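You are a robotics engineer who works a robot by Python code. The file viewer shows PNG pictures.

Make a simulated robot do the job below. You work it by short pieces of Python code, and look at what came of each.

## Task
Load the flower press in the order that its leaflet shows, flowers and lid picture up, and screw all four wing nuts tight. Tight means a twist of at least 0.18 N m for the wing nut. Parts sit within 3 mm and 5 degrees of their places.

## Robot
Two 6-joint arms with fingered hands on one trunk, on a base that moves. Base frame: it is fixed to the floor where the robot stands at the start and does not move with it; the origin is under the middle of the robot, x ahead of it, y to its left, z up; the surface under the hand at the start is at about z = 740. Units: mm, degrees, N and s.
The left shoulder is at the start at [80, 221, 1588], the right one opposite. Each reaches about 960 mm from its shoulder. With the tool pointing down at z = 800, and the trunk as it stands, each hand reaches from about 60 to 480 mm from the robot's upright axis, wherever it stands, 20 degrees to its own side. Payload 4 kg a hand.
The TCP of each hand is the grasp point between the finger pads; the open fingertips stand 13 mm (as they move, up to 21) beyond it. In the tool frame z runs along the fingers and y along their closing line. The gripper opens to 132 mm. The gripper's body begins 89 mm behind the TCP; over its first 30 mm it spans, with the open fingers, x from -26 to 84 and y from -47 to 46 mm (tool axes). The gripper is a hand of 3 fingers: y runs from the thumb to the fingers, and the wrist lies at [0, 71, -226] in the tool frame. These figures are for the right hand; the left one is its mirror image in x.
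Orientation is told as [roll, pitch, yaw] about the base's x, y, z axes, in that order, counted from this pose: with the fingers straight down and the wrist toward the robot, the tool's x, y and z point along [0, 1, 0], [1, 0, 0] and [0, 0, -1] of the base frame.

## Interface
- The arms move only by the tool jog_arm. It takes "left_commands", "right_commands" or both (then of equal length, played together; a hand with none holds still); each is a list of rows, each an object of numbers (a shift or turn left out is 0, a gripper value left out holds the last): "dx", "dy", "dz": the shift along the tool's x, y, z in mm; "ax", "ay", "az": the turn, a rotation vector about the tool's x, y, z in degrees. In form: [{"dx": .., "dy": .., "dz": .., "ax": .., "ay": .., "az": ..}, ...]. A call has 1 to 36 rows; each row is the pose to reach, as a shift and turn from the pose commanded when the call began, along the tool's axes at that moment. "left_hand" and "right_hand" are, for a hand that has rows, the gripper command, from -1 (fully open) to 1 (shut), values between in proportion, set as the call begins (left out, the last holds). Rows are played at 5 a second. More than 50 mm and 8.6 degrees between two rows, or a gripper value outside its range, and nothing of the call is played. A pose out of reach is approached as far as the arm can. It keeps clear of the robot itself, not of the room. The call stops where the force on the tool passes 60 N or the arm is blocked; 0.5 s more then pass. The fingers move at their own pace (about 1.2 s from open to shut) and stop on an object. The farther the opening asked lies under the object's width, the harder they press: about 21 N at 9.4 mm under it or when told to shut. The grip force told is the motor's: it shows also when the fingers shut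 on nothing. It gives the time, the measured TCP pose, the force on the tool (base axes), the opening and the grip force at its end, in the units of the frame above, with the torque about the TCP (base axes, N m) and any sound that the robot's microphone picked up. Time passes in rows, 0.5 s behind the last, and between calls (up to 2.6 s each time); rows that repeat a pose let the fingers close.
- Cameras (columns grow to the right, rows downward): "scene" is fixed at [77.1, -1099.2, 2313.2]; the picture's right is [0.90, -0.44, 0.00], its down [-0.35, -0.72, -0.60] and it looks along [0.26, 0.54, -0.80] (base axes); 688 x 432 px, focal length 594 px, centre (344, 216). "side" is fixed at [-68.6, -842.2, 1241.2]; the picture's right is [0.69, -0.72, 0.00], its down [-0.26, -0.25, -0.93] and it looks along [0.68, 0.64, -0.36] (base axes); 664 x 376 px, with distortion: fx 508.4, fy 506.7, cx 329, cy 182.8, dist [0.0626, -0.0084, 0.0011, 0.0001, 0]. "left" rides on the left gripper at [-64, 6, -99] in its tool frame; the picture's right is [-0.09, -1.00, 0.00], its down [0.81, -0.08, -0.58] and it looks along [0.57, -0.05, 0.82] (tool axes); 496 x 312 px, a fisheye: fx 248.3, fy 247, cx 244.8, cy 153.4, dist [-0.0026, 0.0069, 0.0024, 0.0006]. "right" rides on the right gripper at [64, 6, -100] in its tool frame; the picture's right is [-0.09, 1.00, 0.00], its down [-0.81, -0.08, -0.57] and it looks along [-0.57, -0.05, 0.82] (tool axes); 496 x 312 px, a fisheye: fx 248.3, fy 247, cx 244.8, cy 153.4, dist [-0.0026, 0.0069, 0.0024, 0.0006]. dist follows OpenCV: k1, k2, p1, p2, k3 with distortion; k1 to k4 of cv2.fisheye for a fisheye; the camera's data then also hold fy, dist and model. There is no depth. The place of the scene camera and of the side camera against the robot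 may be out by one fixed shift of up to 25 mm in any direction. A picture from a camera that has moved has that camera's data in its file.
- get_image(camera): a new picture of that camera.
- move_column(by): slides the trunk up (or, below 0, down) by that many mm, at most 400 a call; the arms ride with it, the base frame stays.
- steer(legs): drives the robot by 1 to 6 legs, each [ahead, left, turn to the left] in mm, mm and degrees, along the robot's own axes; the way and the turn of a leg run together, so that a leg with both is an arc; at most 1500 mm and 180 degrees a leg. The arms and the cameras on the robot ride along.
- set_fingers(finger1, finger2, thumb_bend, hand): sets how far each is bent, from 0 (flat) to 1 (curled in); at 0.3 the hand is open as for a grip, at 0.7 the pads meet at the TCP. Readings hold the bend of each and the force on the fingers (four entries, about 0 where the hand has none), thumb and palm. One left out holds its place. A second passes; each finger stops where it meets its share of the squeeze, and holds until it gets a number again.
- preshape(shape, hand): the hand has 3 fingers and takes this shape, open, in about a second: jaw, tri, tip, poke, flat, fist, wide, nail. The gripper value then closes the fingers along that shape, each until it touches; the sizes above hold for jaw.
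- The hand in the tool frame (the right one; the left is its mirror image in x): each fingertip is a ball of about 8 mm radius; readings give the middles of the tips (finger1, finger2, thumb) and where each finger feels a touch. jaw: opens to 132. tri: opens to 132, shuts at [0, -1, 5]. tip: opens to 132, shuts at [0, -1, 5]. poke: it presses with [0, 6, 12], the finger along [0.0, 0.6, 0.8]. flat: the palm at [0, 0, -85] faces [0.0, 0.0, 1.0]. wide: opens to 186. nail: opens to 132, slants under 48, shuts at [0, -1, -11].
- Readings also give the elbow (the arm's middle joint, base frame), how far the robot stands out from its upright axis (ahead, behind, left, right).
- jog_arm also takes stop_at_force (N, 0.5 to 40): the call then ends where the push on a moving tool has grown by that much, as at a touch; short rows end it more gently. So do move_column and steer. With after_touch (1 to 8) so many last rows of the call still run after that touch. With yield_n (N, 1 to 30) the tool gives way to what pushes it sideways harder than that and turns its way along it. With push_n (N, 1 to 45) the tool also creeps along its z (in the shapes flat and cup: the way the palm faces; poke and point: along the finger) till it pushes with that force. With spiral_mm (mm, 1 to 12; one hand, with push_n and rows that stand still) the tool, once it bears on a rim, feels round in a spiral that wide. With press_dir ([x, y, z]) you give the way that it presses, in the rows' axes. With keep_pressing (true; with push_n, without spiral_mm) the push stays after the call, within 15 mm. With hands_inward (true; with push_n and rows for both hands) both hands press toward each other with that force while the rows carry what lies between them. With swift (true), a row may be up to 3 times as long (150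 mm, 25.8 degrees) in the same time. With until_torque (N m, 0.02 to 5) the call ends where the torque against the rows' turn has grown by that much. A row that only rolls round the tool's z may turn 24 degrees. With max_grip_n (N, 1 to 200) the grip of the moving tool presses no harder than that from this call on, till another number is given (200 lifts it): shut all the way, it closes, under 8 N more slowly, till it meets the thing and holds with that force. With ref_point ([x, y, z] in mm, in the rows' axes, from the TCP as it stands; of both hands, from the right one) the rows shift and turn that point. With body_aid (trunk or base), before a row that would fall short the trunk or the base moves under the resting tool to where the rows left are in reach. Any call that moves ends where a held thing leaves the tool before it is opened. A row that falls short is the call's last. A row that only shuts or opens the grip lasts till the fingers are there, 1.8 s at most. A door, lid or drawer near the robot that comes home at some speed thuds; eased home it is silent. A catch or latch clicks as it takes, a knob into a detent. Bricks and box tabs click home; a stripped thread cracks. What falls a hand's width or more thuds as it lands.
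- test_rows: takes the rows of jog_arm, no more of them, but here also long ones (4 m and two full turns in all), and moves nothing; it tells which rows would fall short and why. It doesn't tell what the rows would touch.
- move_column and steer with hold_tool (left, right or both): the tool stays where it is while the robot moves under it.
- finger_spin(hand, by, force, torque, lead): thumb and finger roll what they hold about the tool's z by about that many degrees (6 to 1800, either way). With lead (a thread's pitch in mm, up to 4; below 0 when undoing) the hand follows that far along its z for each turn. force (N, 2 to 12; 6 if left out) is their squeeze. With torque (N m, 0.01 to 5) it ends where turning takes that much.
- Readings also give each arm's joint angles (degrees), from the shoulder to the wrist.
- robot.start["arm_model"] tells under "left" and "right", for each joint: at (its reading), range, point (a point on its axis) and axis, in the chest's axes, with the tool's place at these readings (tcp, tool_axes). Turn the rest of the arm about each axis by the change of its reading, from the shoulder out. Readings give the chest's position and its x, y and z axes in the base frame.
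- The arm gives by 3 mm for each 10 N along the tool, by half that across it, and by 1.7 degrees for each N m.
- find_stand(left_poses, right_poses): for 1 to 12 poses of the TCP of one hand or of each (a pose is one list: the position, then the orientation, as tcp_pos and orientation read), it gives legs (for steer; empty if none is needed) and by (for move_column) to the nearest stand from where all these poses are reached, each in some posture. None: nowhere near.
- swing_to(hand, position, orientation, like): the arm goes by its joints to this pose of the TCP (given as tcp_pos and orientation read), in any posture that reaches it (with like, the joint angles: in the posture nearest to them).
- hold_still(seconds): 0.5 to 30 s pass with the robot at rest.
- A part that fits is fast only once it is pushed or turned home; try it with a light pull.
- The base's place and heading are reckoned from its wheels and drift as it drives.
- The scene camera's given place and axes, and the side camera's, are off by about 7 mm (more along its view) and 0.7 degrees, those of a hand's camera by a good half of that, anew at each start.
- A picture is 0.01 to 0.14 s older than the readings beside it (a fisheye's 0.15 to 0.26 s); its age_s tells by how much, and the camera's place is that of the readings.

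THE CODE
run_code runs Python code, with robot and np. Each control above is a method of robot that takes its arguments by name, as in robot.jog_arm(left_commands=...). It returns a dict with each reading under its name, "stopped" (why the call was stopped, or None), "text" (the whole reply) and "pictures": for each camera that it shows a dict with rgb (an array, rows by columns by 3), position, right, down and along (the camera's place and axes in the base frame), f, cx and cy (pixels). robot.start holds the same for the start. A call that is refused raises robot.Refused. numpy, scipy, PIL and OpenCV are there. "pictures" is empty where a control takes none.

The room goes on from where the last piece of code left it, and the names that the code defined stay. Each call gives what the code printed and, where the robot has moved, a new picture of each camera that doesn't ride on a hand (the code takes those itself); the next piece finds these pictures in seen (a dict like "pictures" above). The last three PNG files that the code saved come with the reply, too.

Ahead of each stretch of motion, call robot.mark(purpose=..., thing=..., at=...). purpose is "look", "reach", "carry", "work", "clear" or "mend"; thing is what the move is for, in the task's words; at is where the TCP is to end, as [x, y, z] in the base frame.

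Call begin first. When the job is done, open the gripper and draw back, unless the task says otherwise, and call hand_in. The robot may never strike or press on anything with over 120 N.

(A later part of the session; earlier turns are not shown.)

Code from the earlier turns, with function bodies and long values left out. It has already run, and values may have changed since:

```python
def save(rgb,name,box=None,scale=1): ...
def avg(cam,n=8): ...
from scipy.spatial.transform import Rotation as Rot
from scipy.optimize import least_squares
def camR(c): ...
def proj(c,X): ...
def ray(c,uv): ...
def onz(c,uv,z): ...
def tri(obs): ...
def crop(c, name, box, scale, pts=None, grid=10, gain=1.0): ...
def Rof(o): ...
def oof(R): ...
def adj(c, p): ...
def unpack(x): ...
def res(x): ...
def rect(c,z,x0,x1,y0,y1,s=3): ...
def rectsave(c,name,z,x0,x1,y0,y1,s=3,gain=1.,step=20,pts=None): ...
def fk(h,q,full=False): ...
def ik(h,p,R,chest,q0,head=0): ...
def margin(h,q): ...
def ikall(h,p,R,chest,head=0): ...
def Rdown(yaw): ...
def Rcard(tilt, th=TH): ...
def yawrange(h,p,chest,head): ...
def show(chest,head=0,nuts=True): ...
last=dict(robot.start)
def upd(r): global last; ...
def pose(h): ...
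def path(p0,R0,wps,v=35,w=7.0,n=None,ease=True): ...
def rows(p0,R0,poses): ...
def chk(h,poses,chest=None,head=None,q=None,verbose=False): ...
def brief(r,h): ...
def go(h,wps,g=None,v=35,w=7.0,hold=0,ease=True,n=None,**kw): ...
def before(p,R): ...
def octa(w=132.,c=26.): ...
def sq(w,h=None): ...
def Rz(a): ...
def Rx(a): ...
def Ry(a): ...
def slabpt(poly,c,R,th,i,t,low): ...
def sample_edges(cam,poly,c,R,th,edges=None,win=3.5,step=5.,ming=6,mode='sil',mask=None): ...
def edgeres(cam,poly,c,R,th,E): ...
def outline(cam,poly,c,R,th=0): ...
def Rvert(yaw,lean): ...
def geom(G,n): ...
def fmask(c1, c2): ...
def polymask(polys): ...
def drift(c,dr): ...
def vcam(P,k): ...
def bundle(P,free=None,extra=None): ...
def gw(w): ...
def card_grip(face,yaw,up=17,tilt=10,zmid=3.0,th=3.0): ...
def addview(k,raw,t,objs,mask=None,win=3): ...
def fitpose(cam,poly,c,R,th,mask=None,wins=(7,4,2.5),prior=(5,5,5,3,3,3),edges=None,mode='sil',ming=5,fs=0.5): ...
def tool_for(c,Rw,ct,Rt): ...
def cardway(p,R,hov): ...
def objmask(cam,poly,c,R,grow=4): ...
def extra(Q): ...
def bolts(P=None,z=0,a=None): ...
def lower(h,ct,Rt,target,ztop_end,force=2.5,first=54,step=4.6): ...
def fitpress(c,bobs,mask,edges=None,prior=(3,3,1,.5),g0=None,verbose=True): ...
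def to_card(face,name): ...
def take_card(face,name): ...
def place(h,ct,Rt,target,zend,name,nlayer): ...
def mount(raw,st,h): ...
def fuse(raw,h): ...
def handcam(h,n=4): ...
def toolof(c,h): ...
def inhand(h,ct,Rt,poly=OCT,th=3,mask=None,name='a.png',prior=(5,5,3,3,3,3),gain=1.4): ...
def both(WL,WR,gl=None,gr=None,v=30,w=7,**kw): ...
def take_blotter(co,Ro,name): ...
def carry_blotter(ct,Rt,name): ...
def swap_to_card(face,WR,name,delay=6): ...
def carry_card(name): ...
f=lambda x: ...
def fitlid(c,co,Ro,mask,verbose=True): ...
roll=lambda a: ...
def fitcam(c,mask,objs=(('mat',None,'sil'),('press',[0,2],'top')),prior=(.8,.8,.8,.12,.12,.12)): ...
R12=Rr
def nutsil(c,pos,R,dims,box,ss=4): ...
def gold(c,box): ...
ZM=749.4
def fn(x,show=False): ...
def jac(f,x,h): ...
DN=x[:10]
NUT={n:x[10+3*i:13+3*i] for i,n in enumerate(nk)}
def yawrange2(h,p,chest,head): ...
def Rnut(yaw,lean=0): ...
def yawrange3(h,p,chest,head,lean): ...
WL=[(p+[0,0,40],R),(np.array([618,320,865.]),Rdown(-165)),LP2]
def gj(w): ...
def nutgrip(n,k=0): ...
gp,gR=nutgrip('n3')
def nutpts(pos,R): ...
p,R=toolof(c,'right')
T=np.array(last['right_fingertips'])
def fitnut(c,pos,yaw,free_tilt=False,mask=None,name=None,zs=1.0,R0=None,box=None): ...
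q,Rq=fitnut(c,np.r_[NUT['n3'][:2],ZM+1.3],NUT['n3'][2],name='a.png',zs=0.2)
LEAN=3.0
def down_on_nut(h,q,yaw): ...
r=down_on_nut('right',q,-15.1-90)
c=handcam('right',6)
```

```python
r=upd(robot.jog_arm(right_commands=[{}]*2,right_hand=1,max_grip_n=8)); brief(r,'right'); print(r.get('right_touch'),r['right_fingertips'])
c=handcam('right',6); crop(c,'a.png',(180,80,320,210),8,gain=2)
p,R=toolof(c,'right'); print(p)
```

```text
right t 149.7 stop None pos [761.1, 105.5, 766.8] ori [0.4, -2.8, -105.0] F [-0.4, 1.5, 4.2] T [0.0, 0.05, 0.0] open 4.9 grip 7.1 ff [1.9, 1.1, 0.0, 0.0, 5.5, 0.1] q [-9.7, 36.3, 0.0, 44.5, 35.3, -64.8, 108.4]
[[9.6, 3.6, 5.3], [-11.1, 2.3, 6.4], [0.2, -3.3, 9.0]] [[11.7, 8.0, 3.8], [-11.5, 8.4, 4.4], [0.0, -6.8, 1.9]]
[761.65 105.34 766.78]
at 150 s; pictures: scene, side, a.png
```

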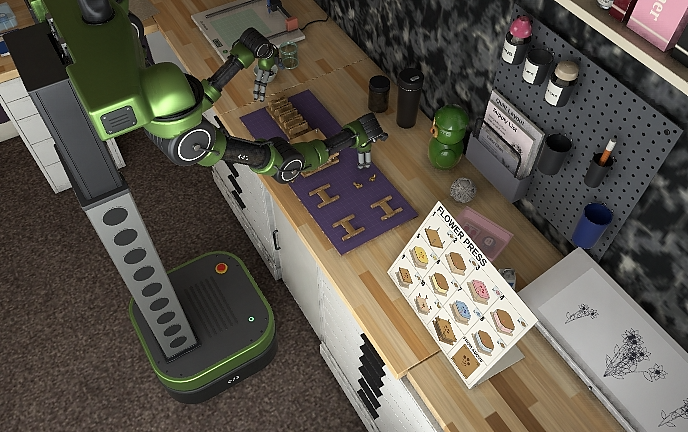

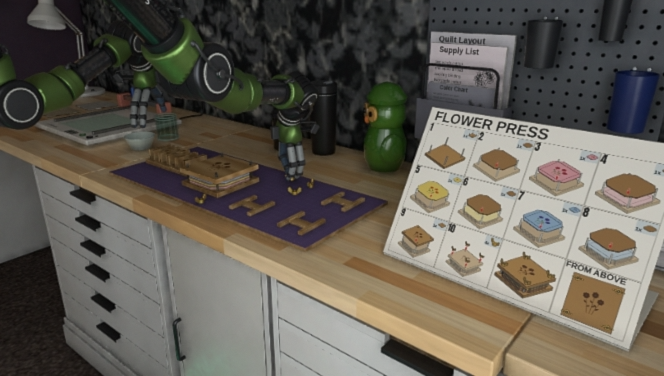

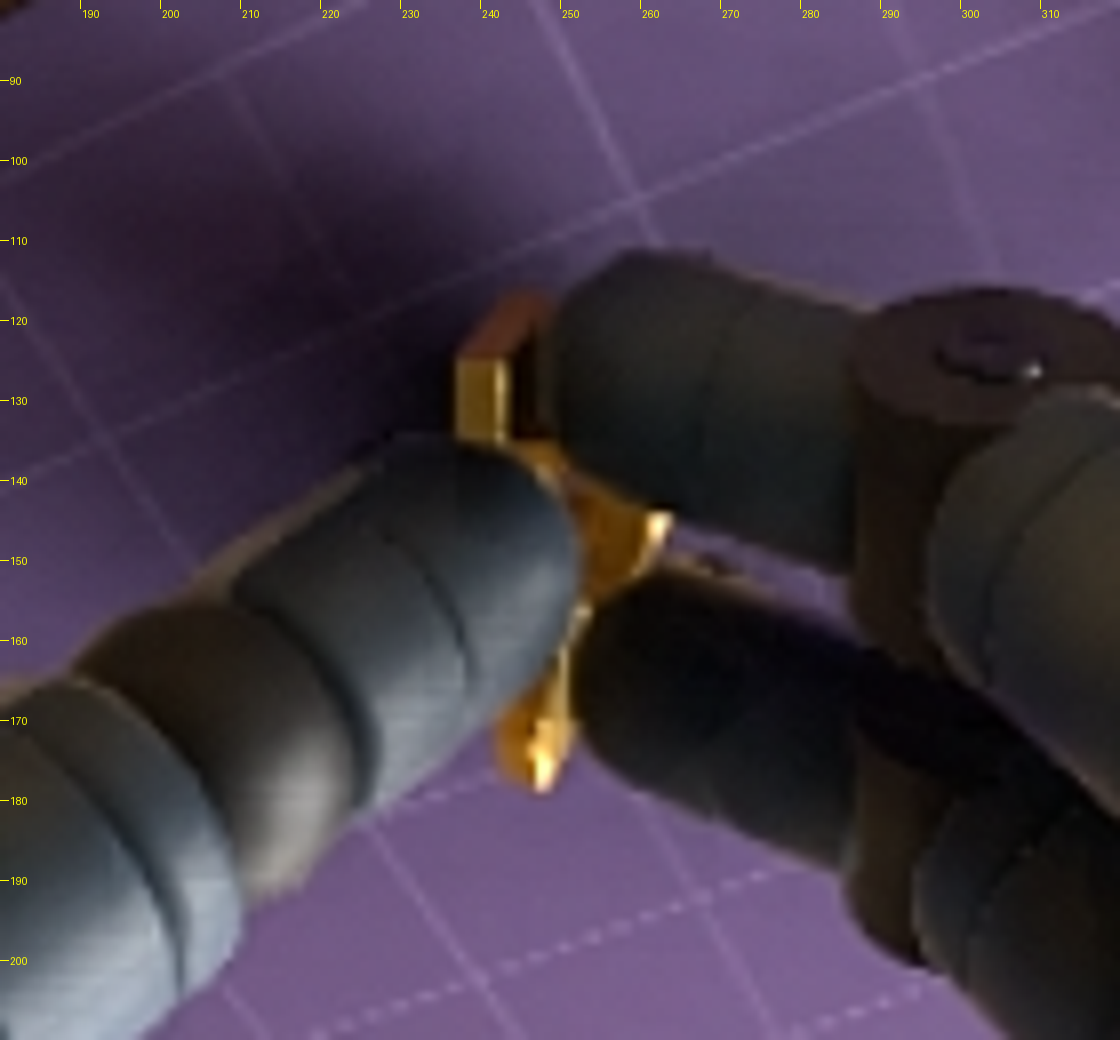

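```python
robot.mark(purpose='mend',thing='first wing nut',at=[761,104,795])
r=upd(robot.jog_arm(right_commands=[{}]*2,right_hand=gj(24))); brief(r,'right'); print(r.get('right_touch'),r['right_fingertips'])
p,R=pose('right')
r=go('right',[(p+[0,0,32],Rdown(-105))],v=14)
r=upd(robot.preshape(shape='nail',hand='right')); print(r['right_fingertips'],r['right_bend'],r['right_opening'])
r=upd(robot.jog_arm(right_commands=[{}]*2,right_hand=gj(25))); brief(r,'right'); print(r['right_fingertips'],r['right_bend'])
c=handcam('right',6); crop(c,'a.png',(0,0,496,312),3,gain=1.6,grid=20)
s=avg('side',8); crop(s,'b.png',(265,120,335,200),12,gain=2)
```

```text
right t 151.9 stop None pos [760.9, 105.7, 767.3] ori [0.2, -2.9, -105.0] F [0.1, 0.6, 0.1] T [0.02, 0.02, 0.0] open 24.8 grip 0.1 ff [0.1, 0.1, 0.0, 0.0, 0.1, 0.0] q [-9.8, 36.2, 0.0, 44.8, 35.2, -65.0, 108.7]
None [[12.1, 19.7, 4.8], [-12.2, 20.3, 5.1], [0.0, -21.6, 4.0]]
right t 153.3 stop None pos [761.0, 104.6, 795.4] ori [0.1, -0.2, -105.0] F [0.1, 0.3, -1.4] T [0.0, -0.01, -0.01] open 24.9 grip 0.0 ff [0.0, 0.0, 0.0, 0.0, 0.1, 0.0] q [-8.7, 33.4, 0.0, 54.2, 36.7, -70.1, 110.9]
[[12.2, 71.0, 5.6], [-12.1, 71.4, 6.2], [-0.2, -72.9, 5.4]] [0.32, 0.31, 0.31] 129.9
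right t 156.6 stop None pos [761.2, 104.7, 795.8] ori [0.1, -0.2, -105.1] F [0.0, -0.7, 0.2] T [0.02, -0.06, 0.04] open 25.1 grip 0.0 ff [0.0, 0.0, 0.0, 0.1, 0.1, 0.1] q [-8.7, 33.4, 0.0, 54.2, 36.7, -70.1, 111.0]
[[11.7, 21.1, -10.6], [-12.0, 20.9, -11.2], [-0.2, -22.1, -12.4]] [0.68, 0.68, 0.48]
at 157 s; pictures: scene, side, a.png, b.png
```

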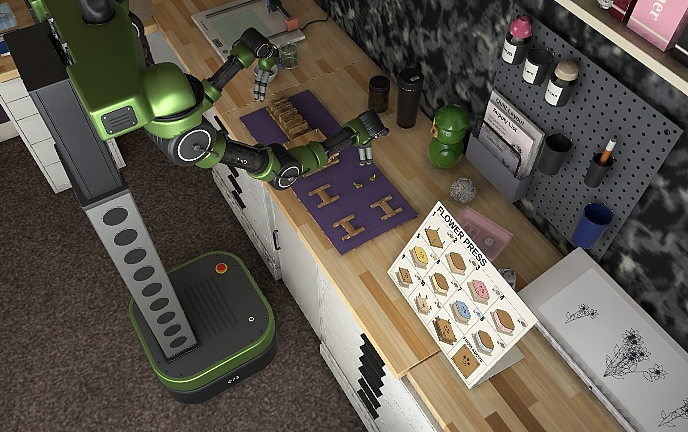

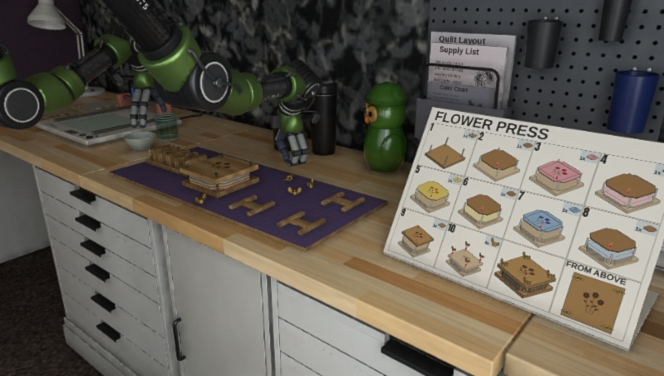

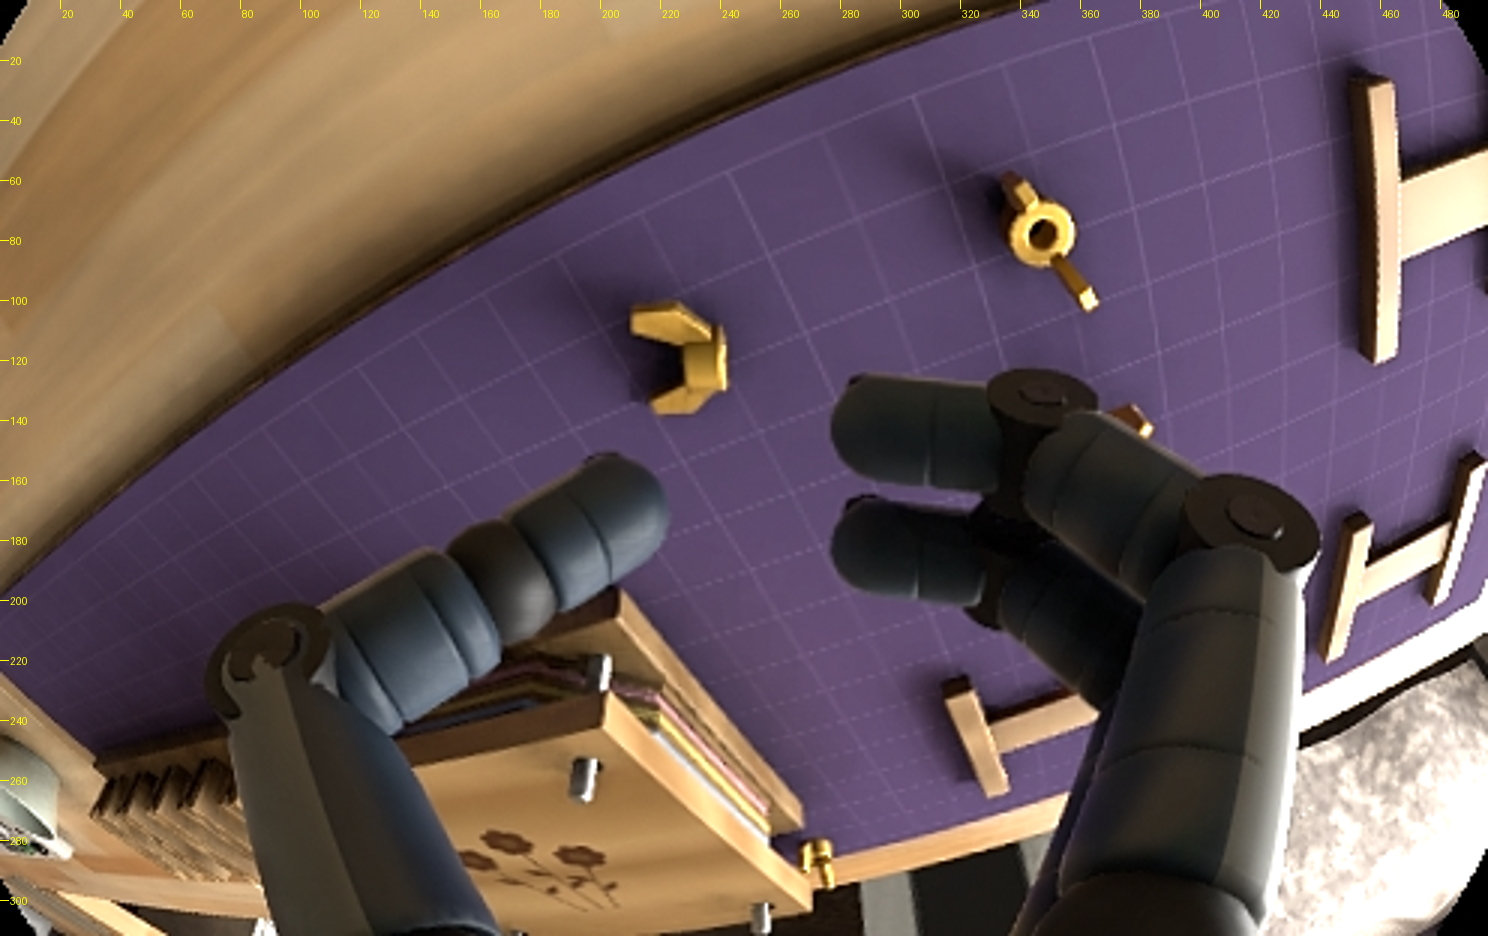

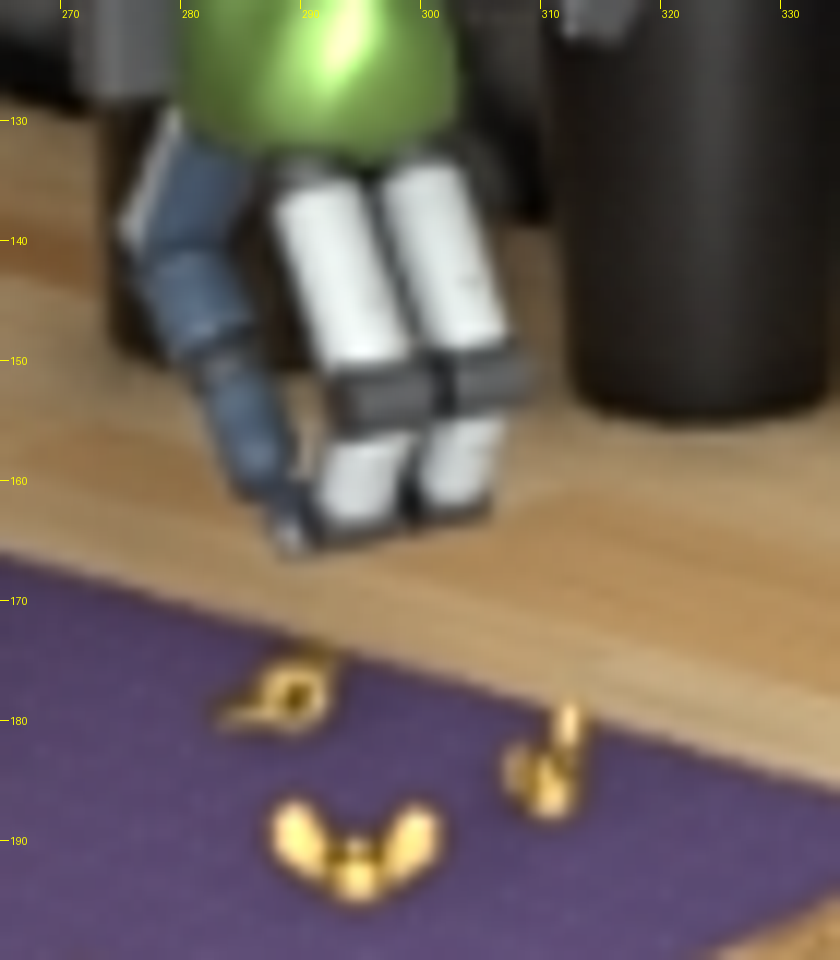

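```python
R14=c
q1,Rq1=fitnut(R12,np.r_[NUT['n1'][:2],ZM],NUT['n1'][2],zs=0.2)
y1=Rot.from_matrix(Rq1).as_euler('xyz',degrees=True)[2]-90
gR=Rnut(y1,2.0); gp=np.r_[q1[:2],ZM+8.5]-gR@[0,2.3,-11.3]; print(gp)
robot.mark(purpose='reach',thing='wing nut',at=gp.tolist())
W=[(np.array([730,62,792.]),Rnut(-125,1)),(gp+[0,0,30],gR)]
chk('right',path(*pose('right'),W+[(gp,gR)]))
r=go('right',W,v=22)
c=handcam('right',8); p,R=toolof(c,'right'); last['right_tcp_pos']=p.tolist(); last['right_orientation']=oof(R).tolist()
q1,Rq1=fitnut(c,q1+[0,0,0.5],y1+90,zs=0.3,name='b.png'); print('in tool',R.T@(q1-p))
crop(c,'a.png',(0,0,496,312),3,gain=1.6,grid=20)
```

```text
nut [704.48  31.73 749.4 ] [ -0.    -0.   -50.17]
[705.94  32.95 746.53]
right 8 rows; margin 26.6 err 0.0 max step 6.5 end [ -6.  18.  70.  21. -56. 144.]
right t 158.8 stop None pos [706.4, 31.3, 778.1] ori [-0.2, -1.8, -140.0] F [-0.2, -0.1, 0.4] T [-0.01, -0.02, -0.02] open 26.2 grip 0.0 ff [0.0, 0.0, 0.0, 0.1, 0.0, 0.0] q [-5.8, 16.4, 0.0, 77.8, 20.4, -61.4, 146.1]
  nut [706.18  30.84 749.91] [ -0.     0.   -50.44]
in tool [ 0.36 -1.15 27.99]
at 159 s; pictures: scene, side, b.png, a.png
```

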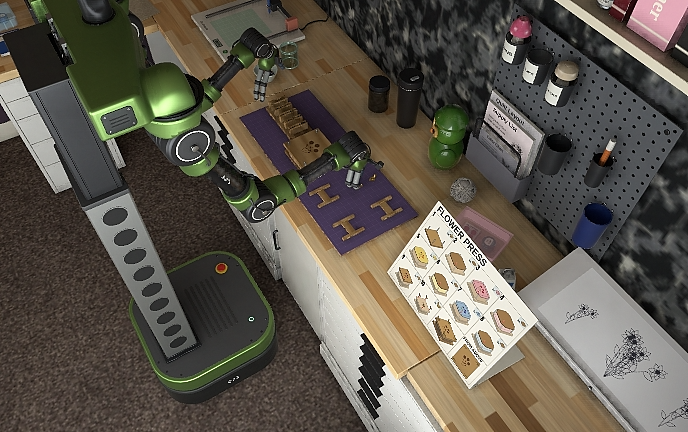

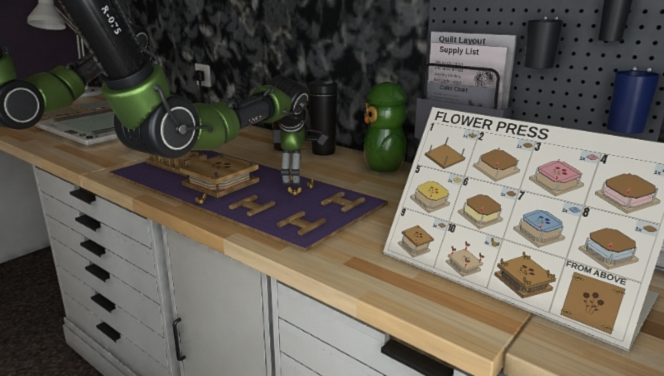

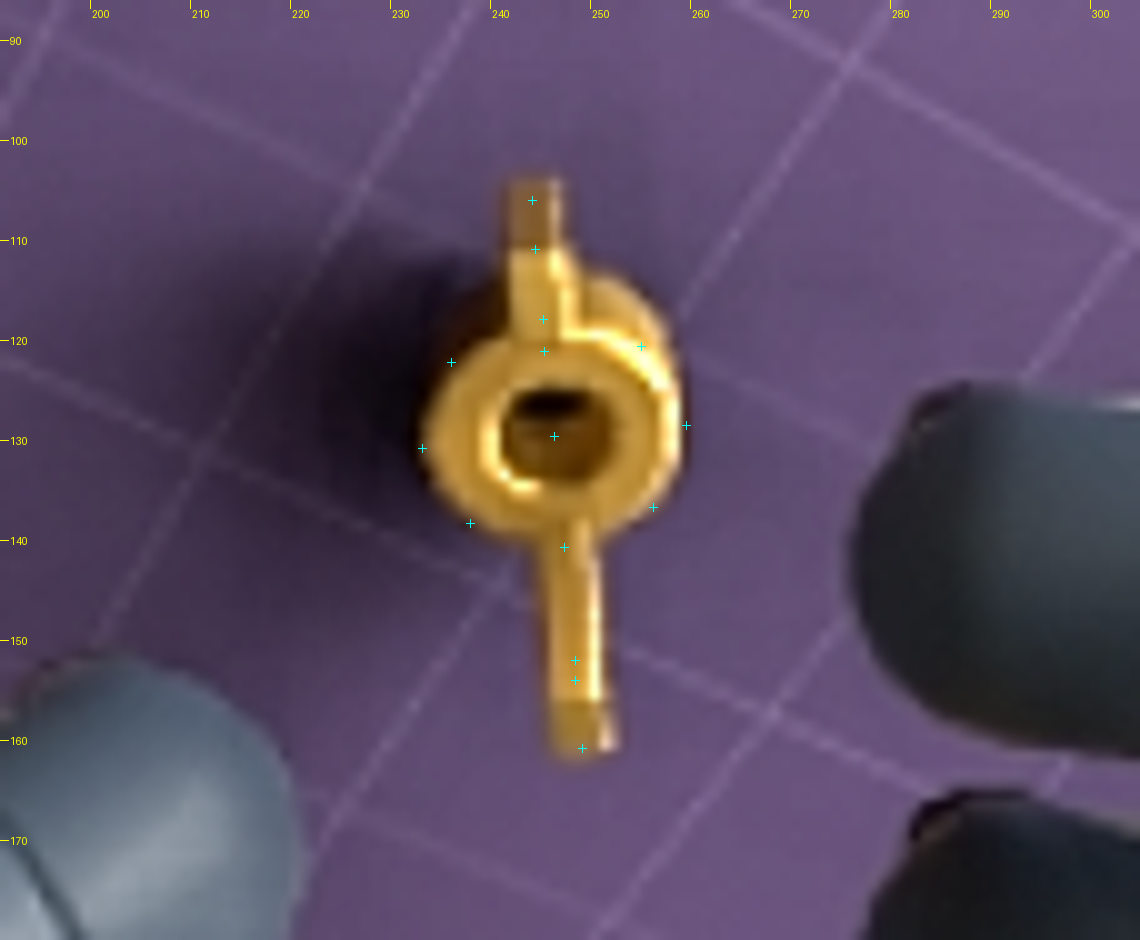

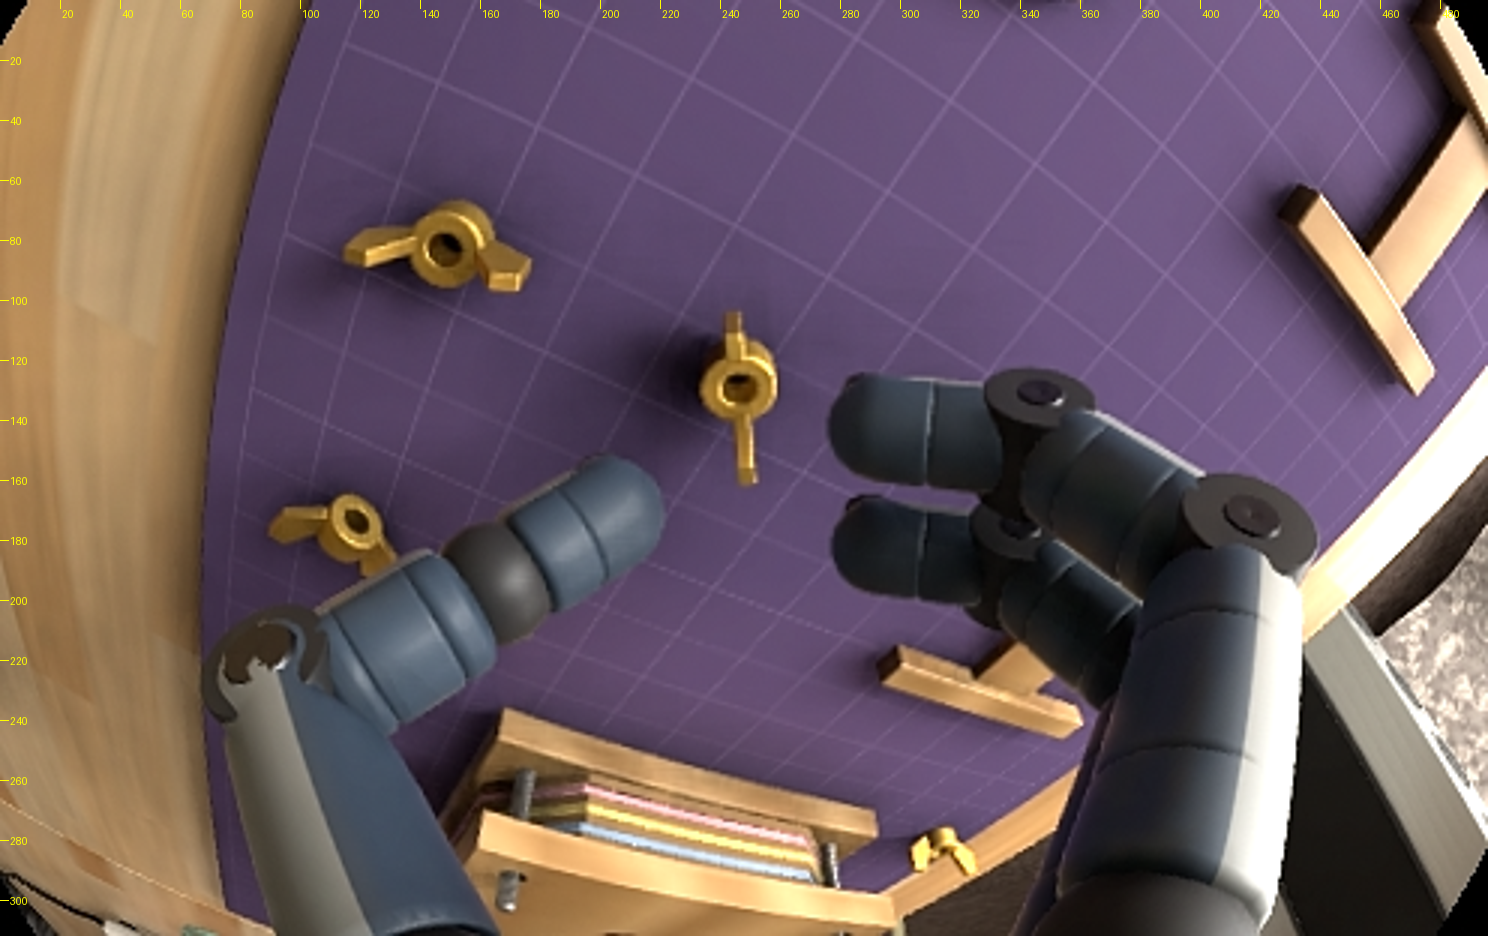

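```python
def down_on_nut(h,q,yaw,lean=2.0,zend=741):
    p,R=pose(h); Rg=Rnut(yaw,lean); tgt=np.r_[q[:2],ZM+8.5]-Rg@[0,2.3,-11.3]
    ps=[(np.r_[tgt[:2],p[2]-7],Rg),(np.r_[tgt[:2],p[2]-14],Rg)]+[(np.r_[tgt[:2],z],Rg) for z in np.arange(p[2]-18,zend,-3.0)]
    r=upd(robot.jog_arm(**{h+'_commands':rows(p,R,ps)},stop_at_force=2.5)); brief(r,h); print(r.get(h+'_touch'),r[h+'_fingertips'])
    return r
r=down_on_nut('right',q1,-140.4)
c=handcam('right',6); crop(c,'a.png',(180,100,320,230),8,gain=2)
p,R=toolof(c,'right'); q,Rq=fitnut(c,q1,-50.4,zs=1.5); print(p,'in tool',R.T@(q-p))
```

```text
right t 161.4 stop stopped in row 9 (right hand): the force on the tool changed by as much as was asked; the commanded pose now lies on the row's line, as far along as the tool got pos [708.8, 32.0, 748.5] ori [0.0, -2.3, -140.4] F [0.2, 0.2, 2.2] T [0.07, -0.02, 0.01] open 25.1 grip 0.0 ff [0.1, 0.1, 0.0, 0.1, 2.2, 0.0] q [-6.1, 17.4, 0.0, 71.7, 20.5, -56.5, 145.0]
[None, None, [0.3, -19.7, -0.3]] [[11.7, 20.1, -11.2], [-12.0, 20.9, -11.2], [-0.1, -21.3, -12.3]]
  nut [707.46  31.29 752.55] [  0.     0.   -50.47]
[708.49  32.64 748.91] in tool [ 0.39  1.8  -3.56]
at 161 s; pictures: scene, side, a.png
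```

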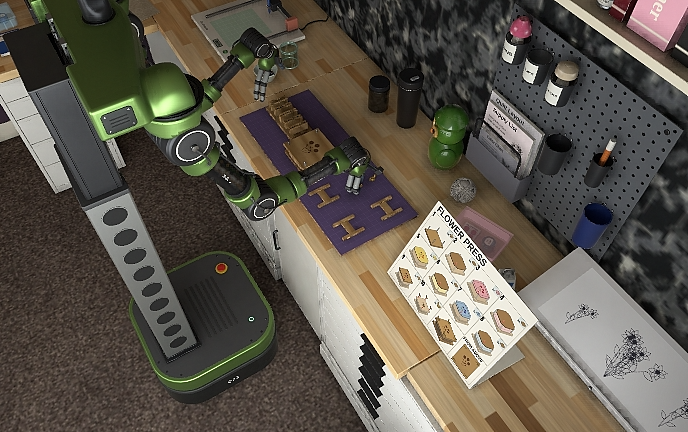

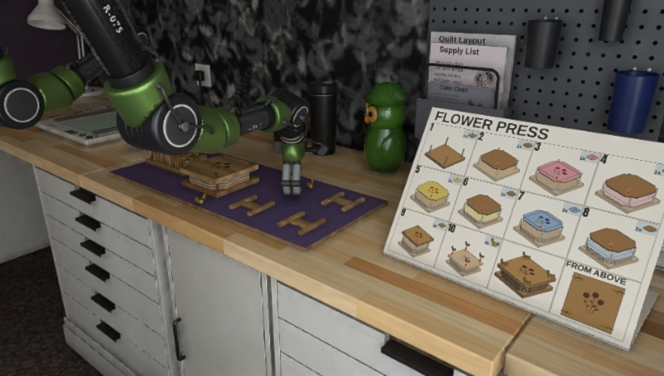

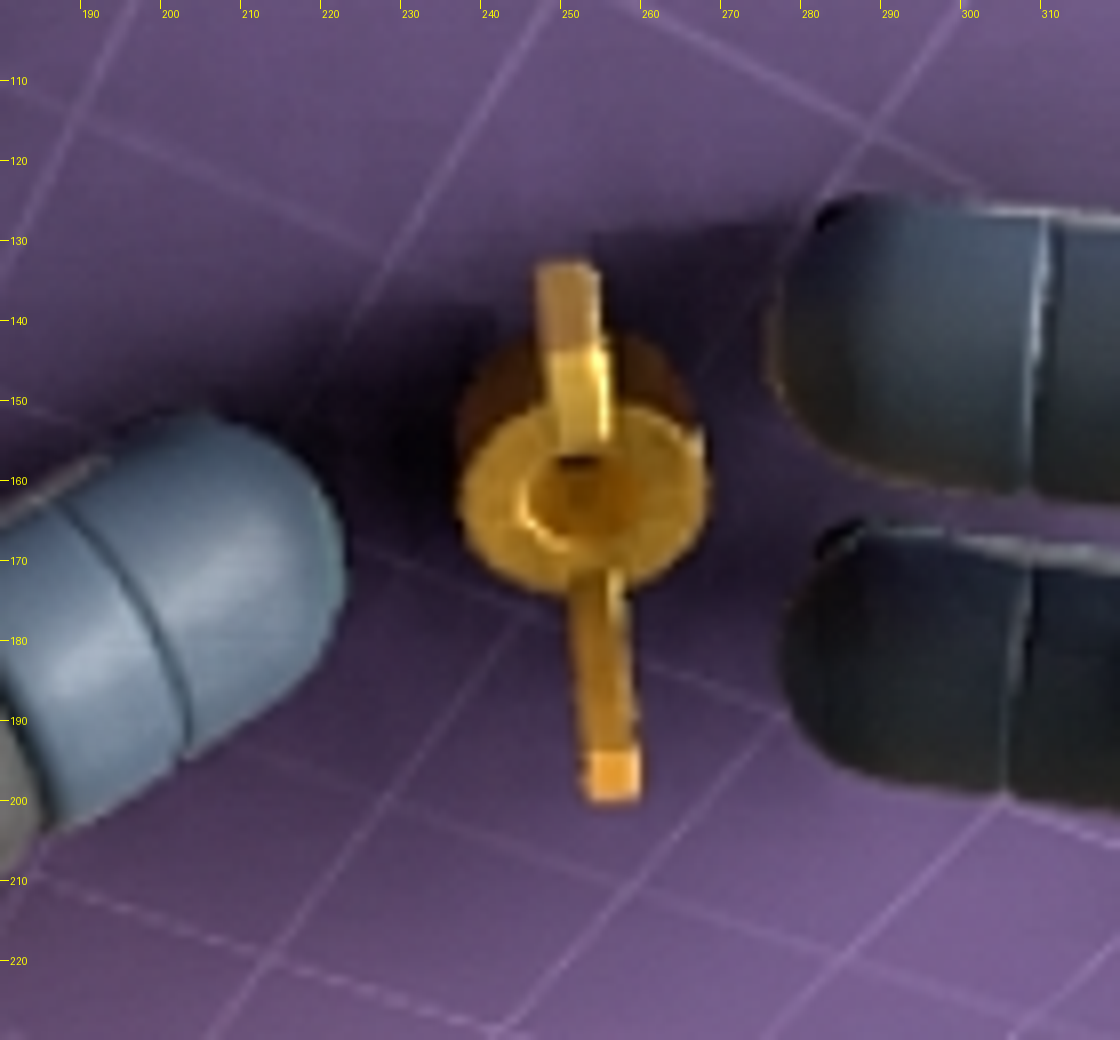

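```python
SK=14.6
def span_pose(q,wing,f=1,lean=0.,zt=-11.5,h=11.5,k=0):
    yaw=wing-f*SK+180*k; R=Rnut(yaw,lean); return np.r_[q[:2],q[2]+h]-R@[6.0*f,-0.3,zt],R
q1=np.array([706.6,31.0,ZM])
gp,gR=span_pose(q1,-50.4); print(gp,oof(gR))
p,R=pose('right')
robot.mark(purpose='reach',thing='wing nut',at=gp.tolist())
W=[(p+[0,0,20],R),(np.r_[(p[:2]+gp[:2])/2,775],Rdown(-103)),(gp+[0,0,24],gR)]
chk('right',path(p,R,W+[(gp,gR)],v=14,w=8))
r=go('right',W,g=gj(38),v=14,w=8); print(r['right_fingertips'],r['right_bend'])
c=handcam('right',8); p,R=toolof(c,'right'); last['right_tcp_pos']=p.tolist(); last['right_orientation']=oof(R).tolist()
q1,Rq1=fitnut(c,q1+[0,0,1],-50.4,zs=0.3,name='b.png'); print('in tool',R.T@(q1-p))
crop(c,'a.png',(0,0,496,312),3,gain=1.6,grid=20,pts=proj(c,p+np.array(r['right_fingertips'])@R.T))
```

```text
[701.29  28.19 749.4 ] [  0.   0. -65.]
right 15 rows; margin 17.7 err 0.0 max step 8.5 end [ -2.  32.  48.  38. -94.  70.]
right t 164.5 stop None pos [700.7, 29.5, 772.2] ori [0.3, 0.2, -65.2] F [0.1, 0.1, 0.7] T [0.02, 0.02, 0.02] open 38.1 grip 0.2 ff [0.0, 0.0, 0.0, 0.0, 0.0, 0.0] q [-1.8, 28.7, 0.0, 57.9, 38.3, -98.6, 73.4]
[[12.4, 26.8, -11.0], [-12.8, 27.4, -11.5], [0.0, -29.2, -11.7]] [0.63, 0.63, 0.48]
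  nut [706.3   31.09 750.35] [ -0.     0.   -49.25]
in tool [ 5.78  1.12 21.53]
at 164 s; pictures: scene, side, b.png, a.png
```

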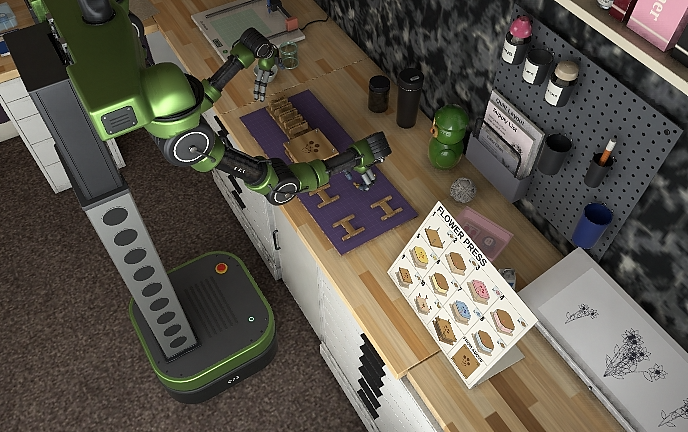

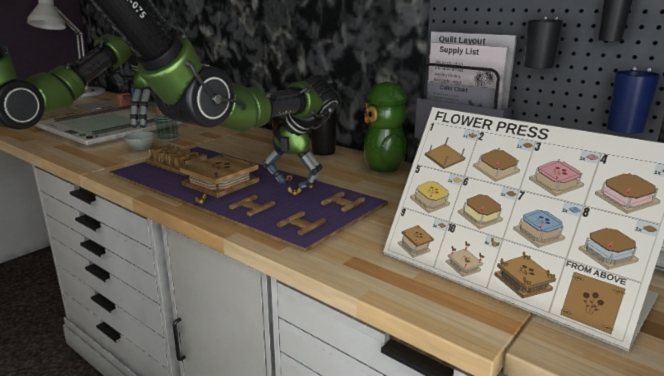

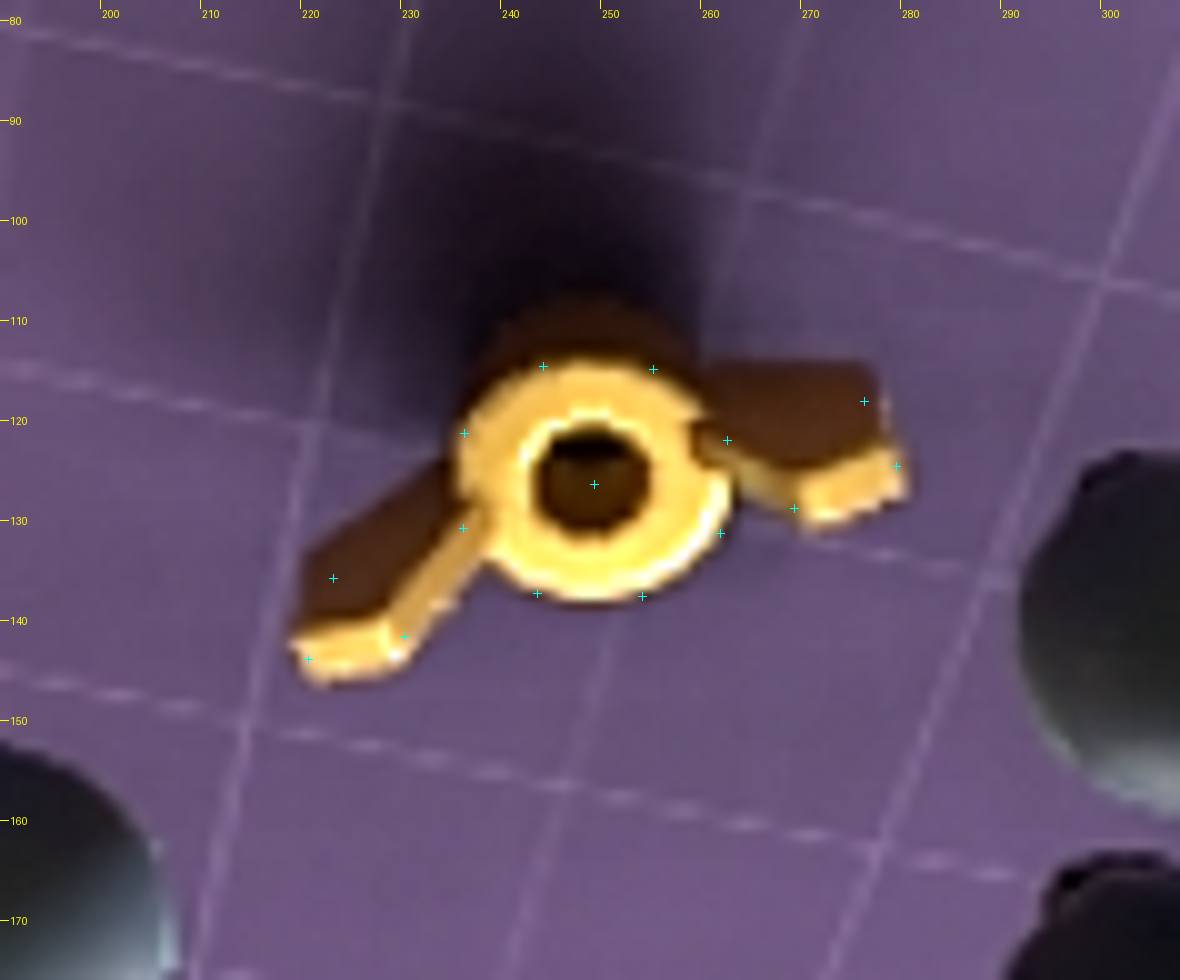

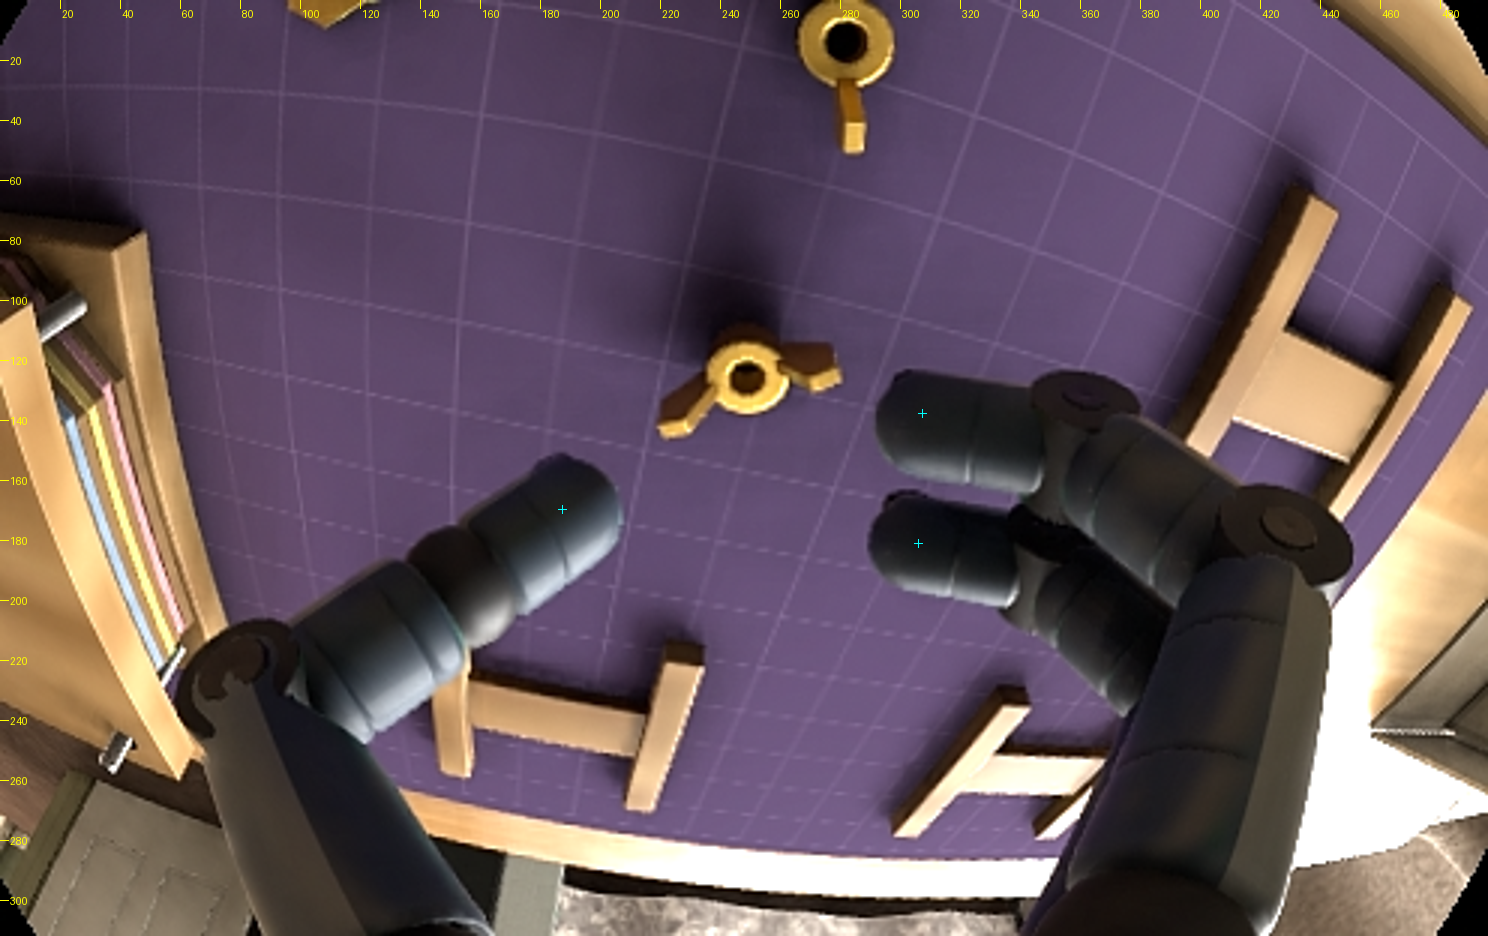

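```python
gp,gR=span_pose(np.r_[q1[:2],ZM],-49.8); gp[2]=749.5
r=go('right',[(gp,gR)],v=9,stop_at_force=2.5)
c=handcam('right',6); p,R=toolof(c,'right'); q,Rq=fitnut(c,q1,-49.8,zs=1.5); print(p,'in tool',R.T@(q-p))
crop(c,'b.png',(170,100,330,220),8,gain=2)
r=upd(robot.jog_arm(right_commands=[{}]*2,right_hand=gj(23),max_grip_n=10)); brief(r,'right'); print(r.get('right_touch'),r['right_fingertips'])
c=handcam('right',6); crop(c,'a.png',(170,100,330,220),8,gain=2)
p,R=toolof(c,'right'); q,Rq=fitnut(c,q,-49.8,zs=1.5,free_tilt=True); print(p,'in tool',R.T@(q-p))
```

```text
right t 166.1 stop None pos [701.1, 27.7, 750.2] ori [-0.3, -0.3, -64.1] F [0.0, 0.3, -0.4] T [-0.01, 0.01, 0.02] open 38.1 grip 0.0 ff [0.0, 0.0, 0.0, 0.0, 0.1, 0.0] q [-1.8, 30.4, 0.0, 51.3, 37.3, -95.8, 70.0]
  nut [706.67  30.9  750.46] [ -0.     0.   -50.36]
[700.72  27.57 750.18] in tool [ 6.8  -0.39 -0.31]
right t 168.0 stop stopped in row 2 (right hand): the held thing left the tool; the commanded pose is now the measured one pos [701.3, 27.6, 750.2] ori [-0.3, -0.3, -64.1] F [0.3, 0.3, 0.2] T [0.03, -0.03, -0.01] open 23.2 grip 0.1 ff [0.0, 0.0, 0.0, 0.0, 0.0, 0.0] q [-1.8, 30.5, 0.0, 51.2, 37.3, -95.7, 70.0]
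None [[12.3, 19.7, -10.7], [-12.0, 19.0, -11.0], [0.3, -19.8, -11.9]]
  nut [709.3   27.08 750.74] [-11.02  -5.68 -22.93]
[700.92  27.43 750.18] in tool [ 7.38  3.98 -0.59]
at 168 s; pictures: scene, side, b.png, a.png
```

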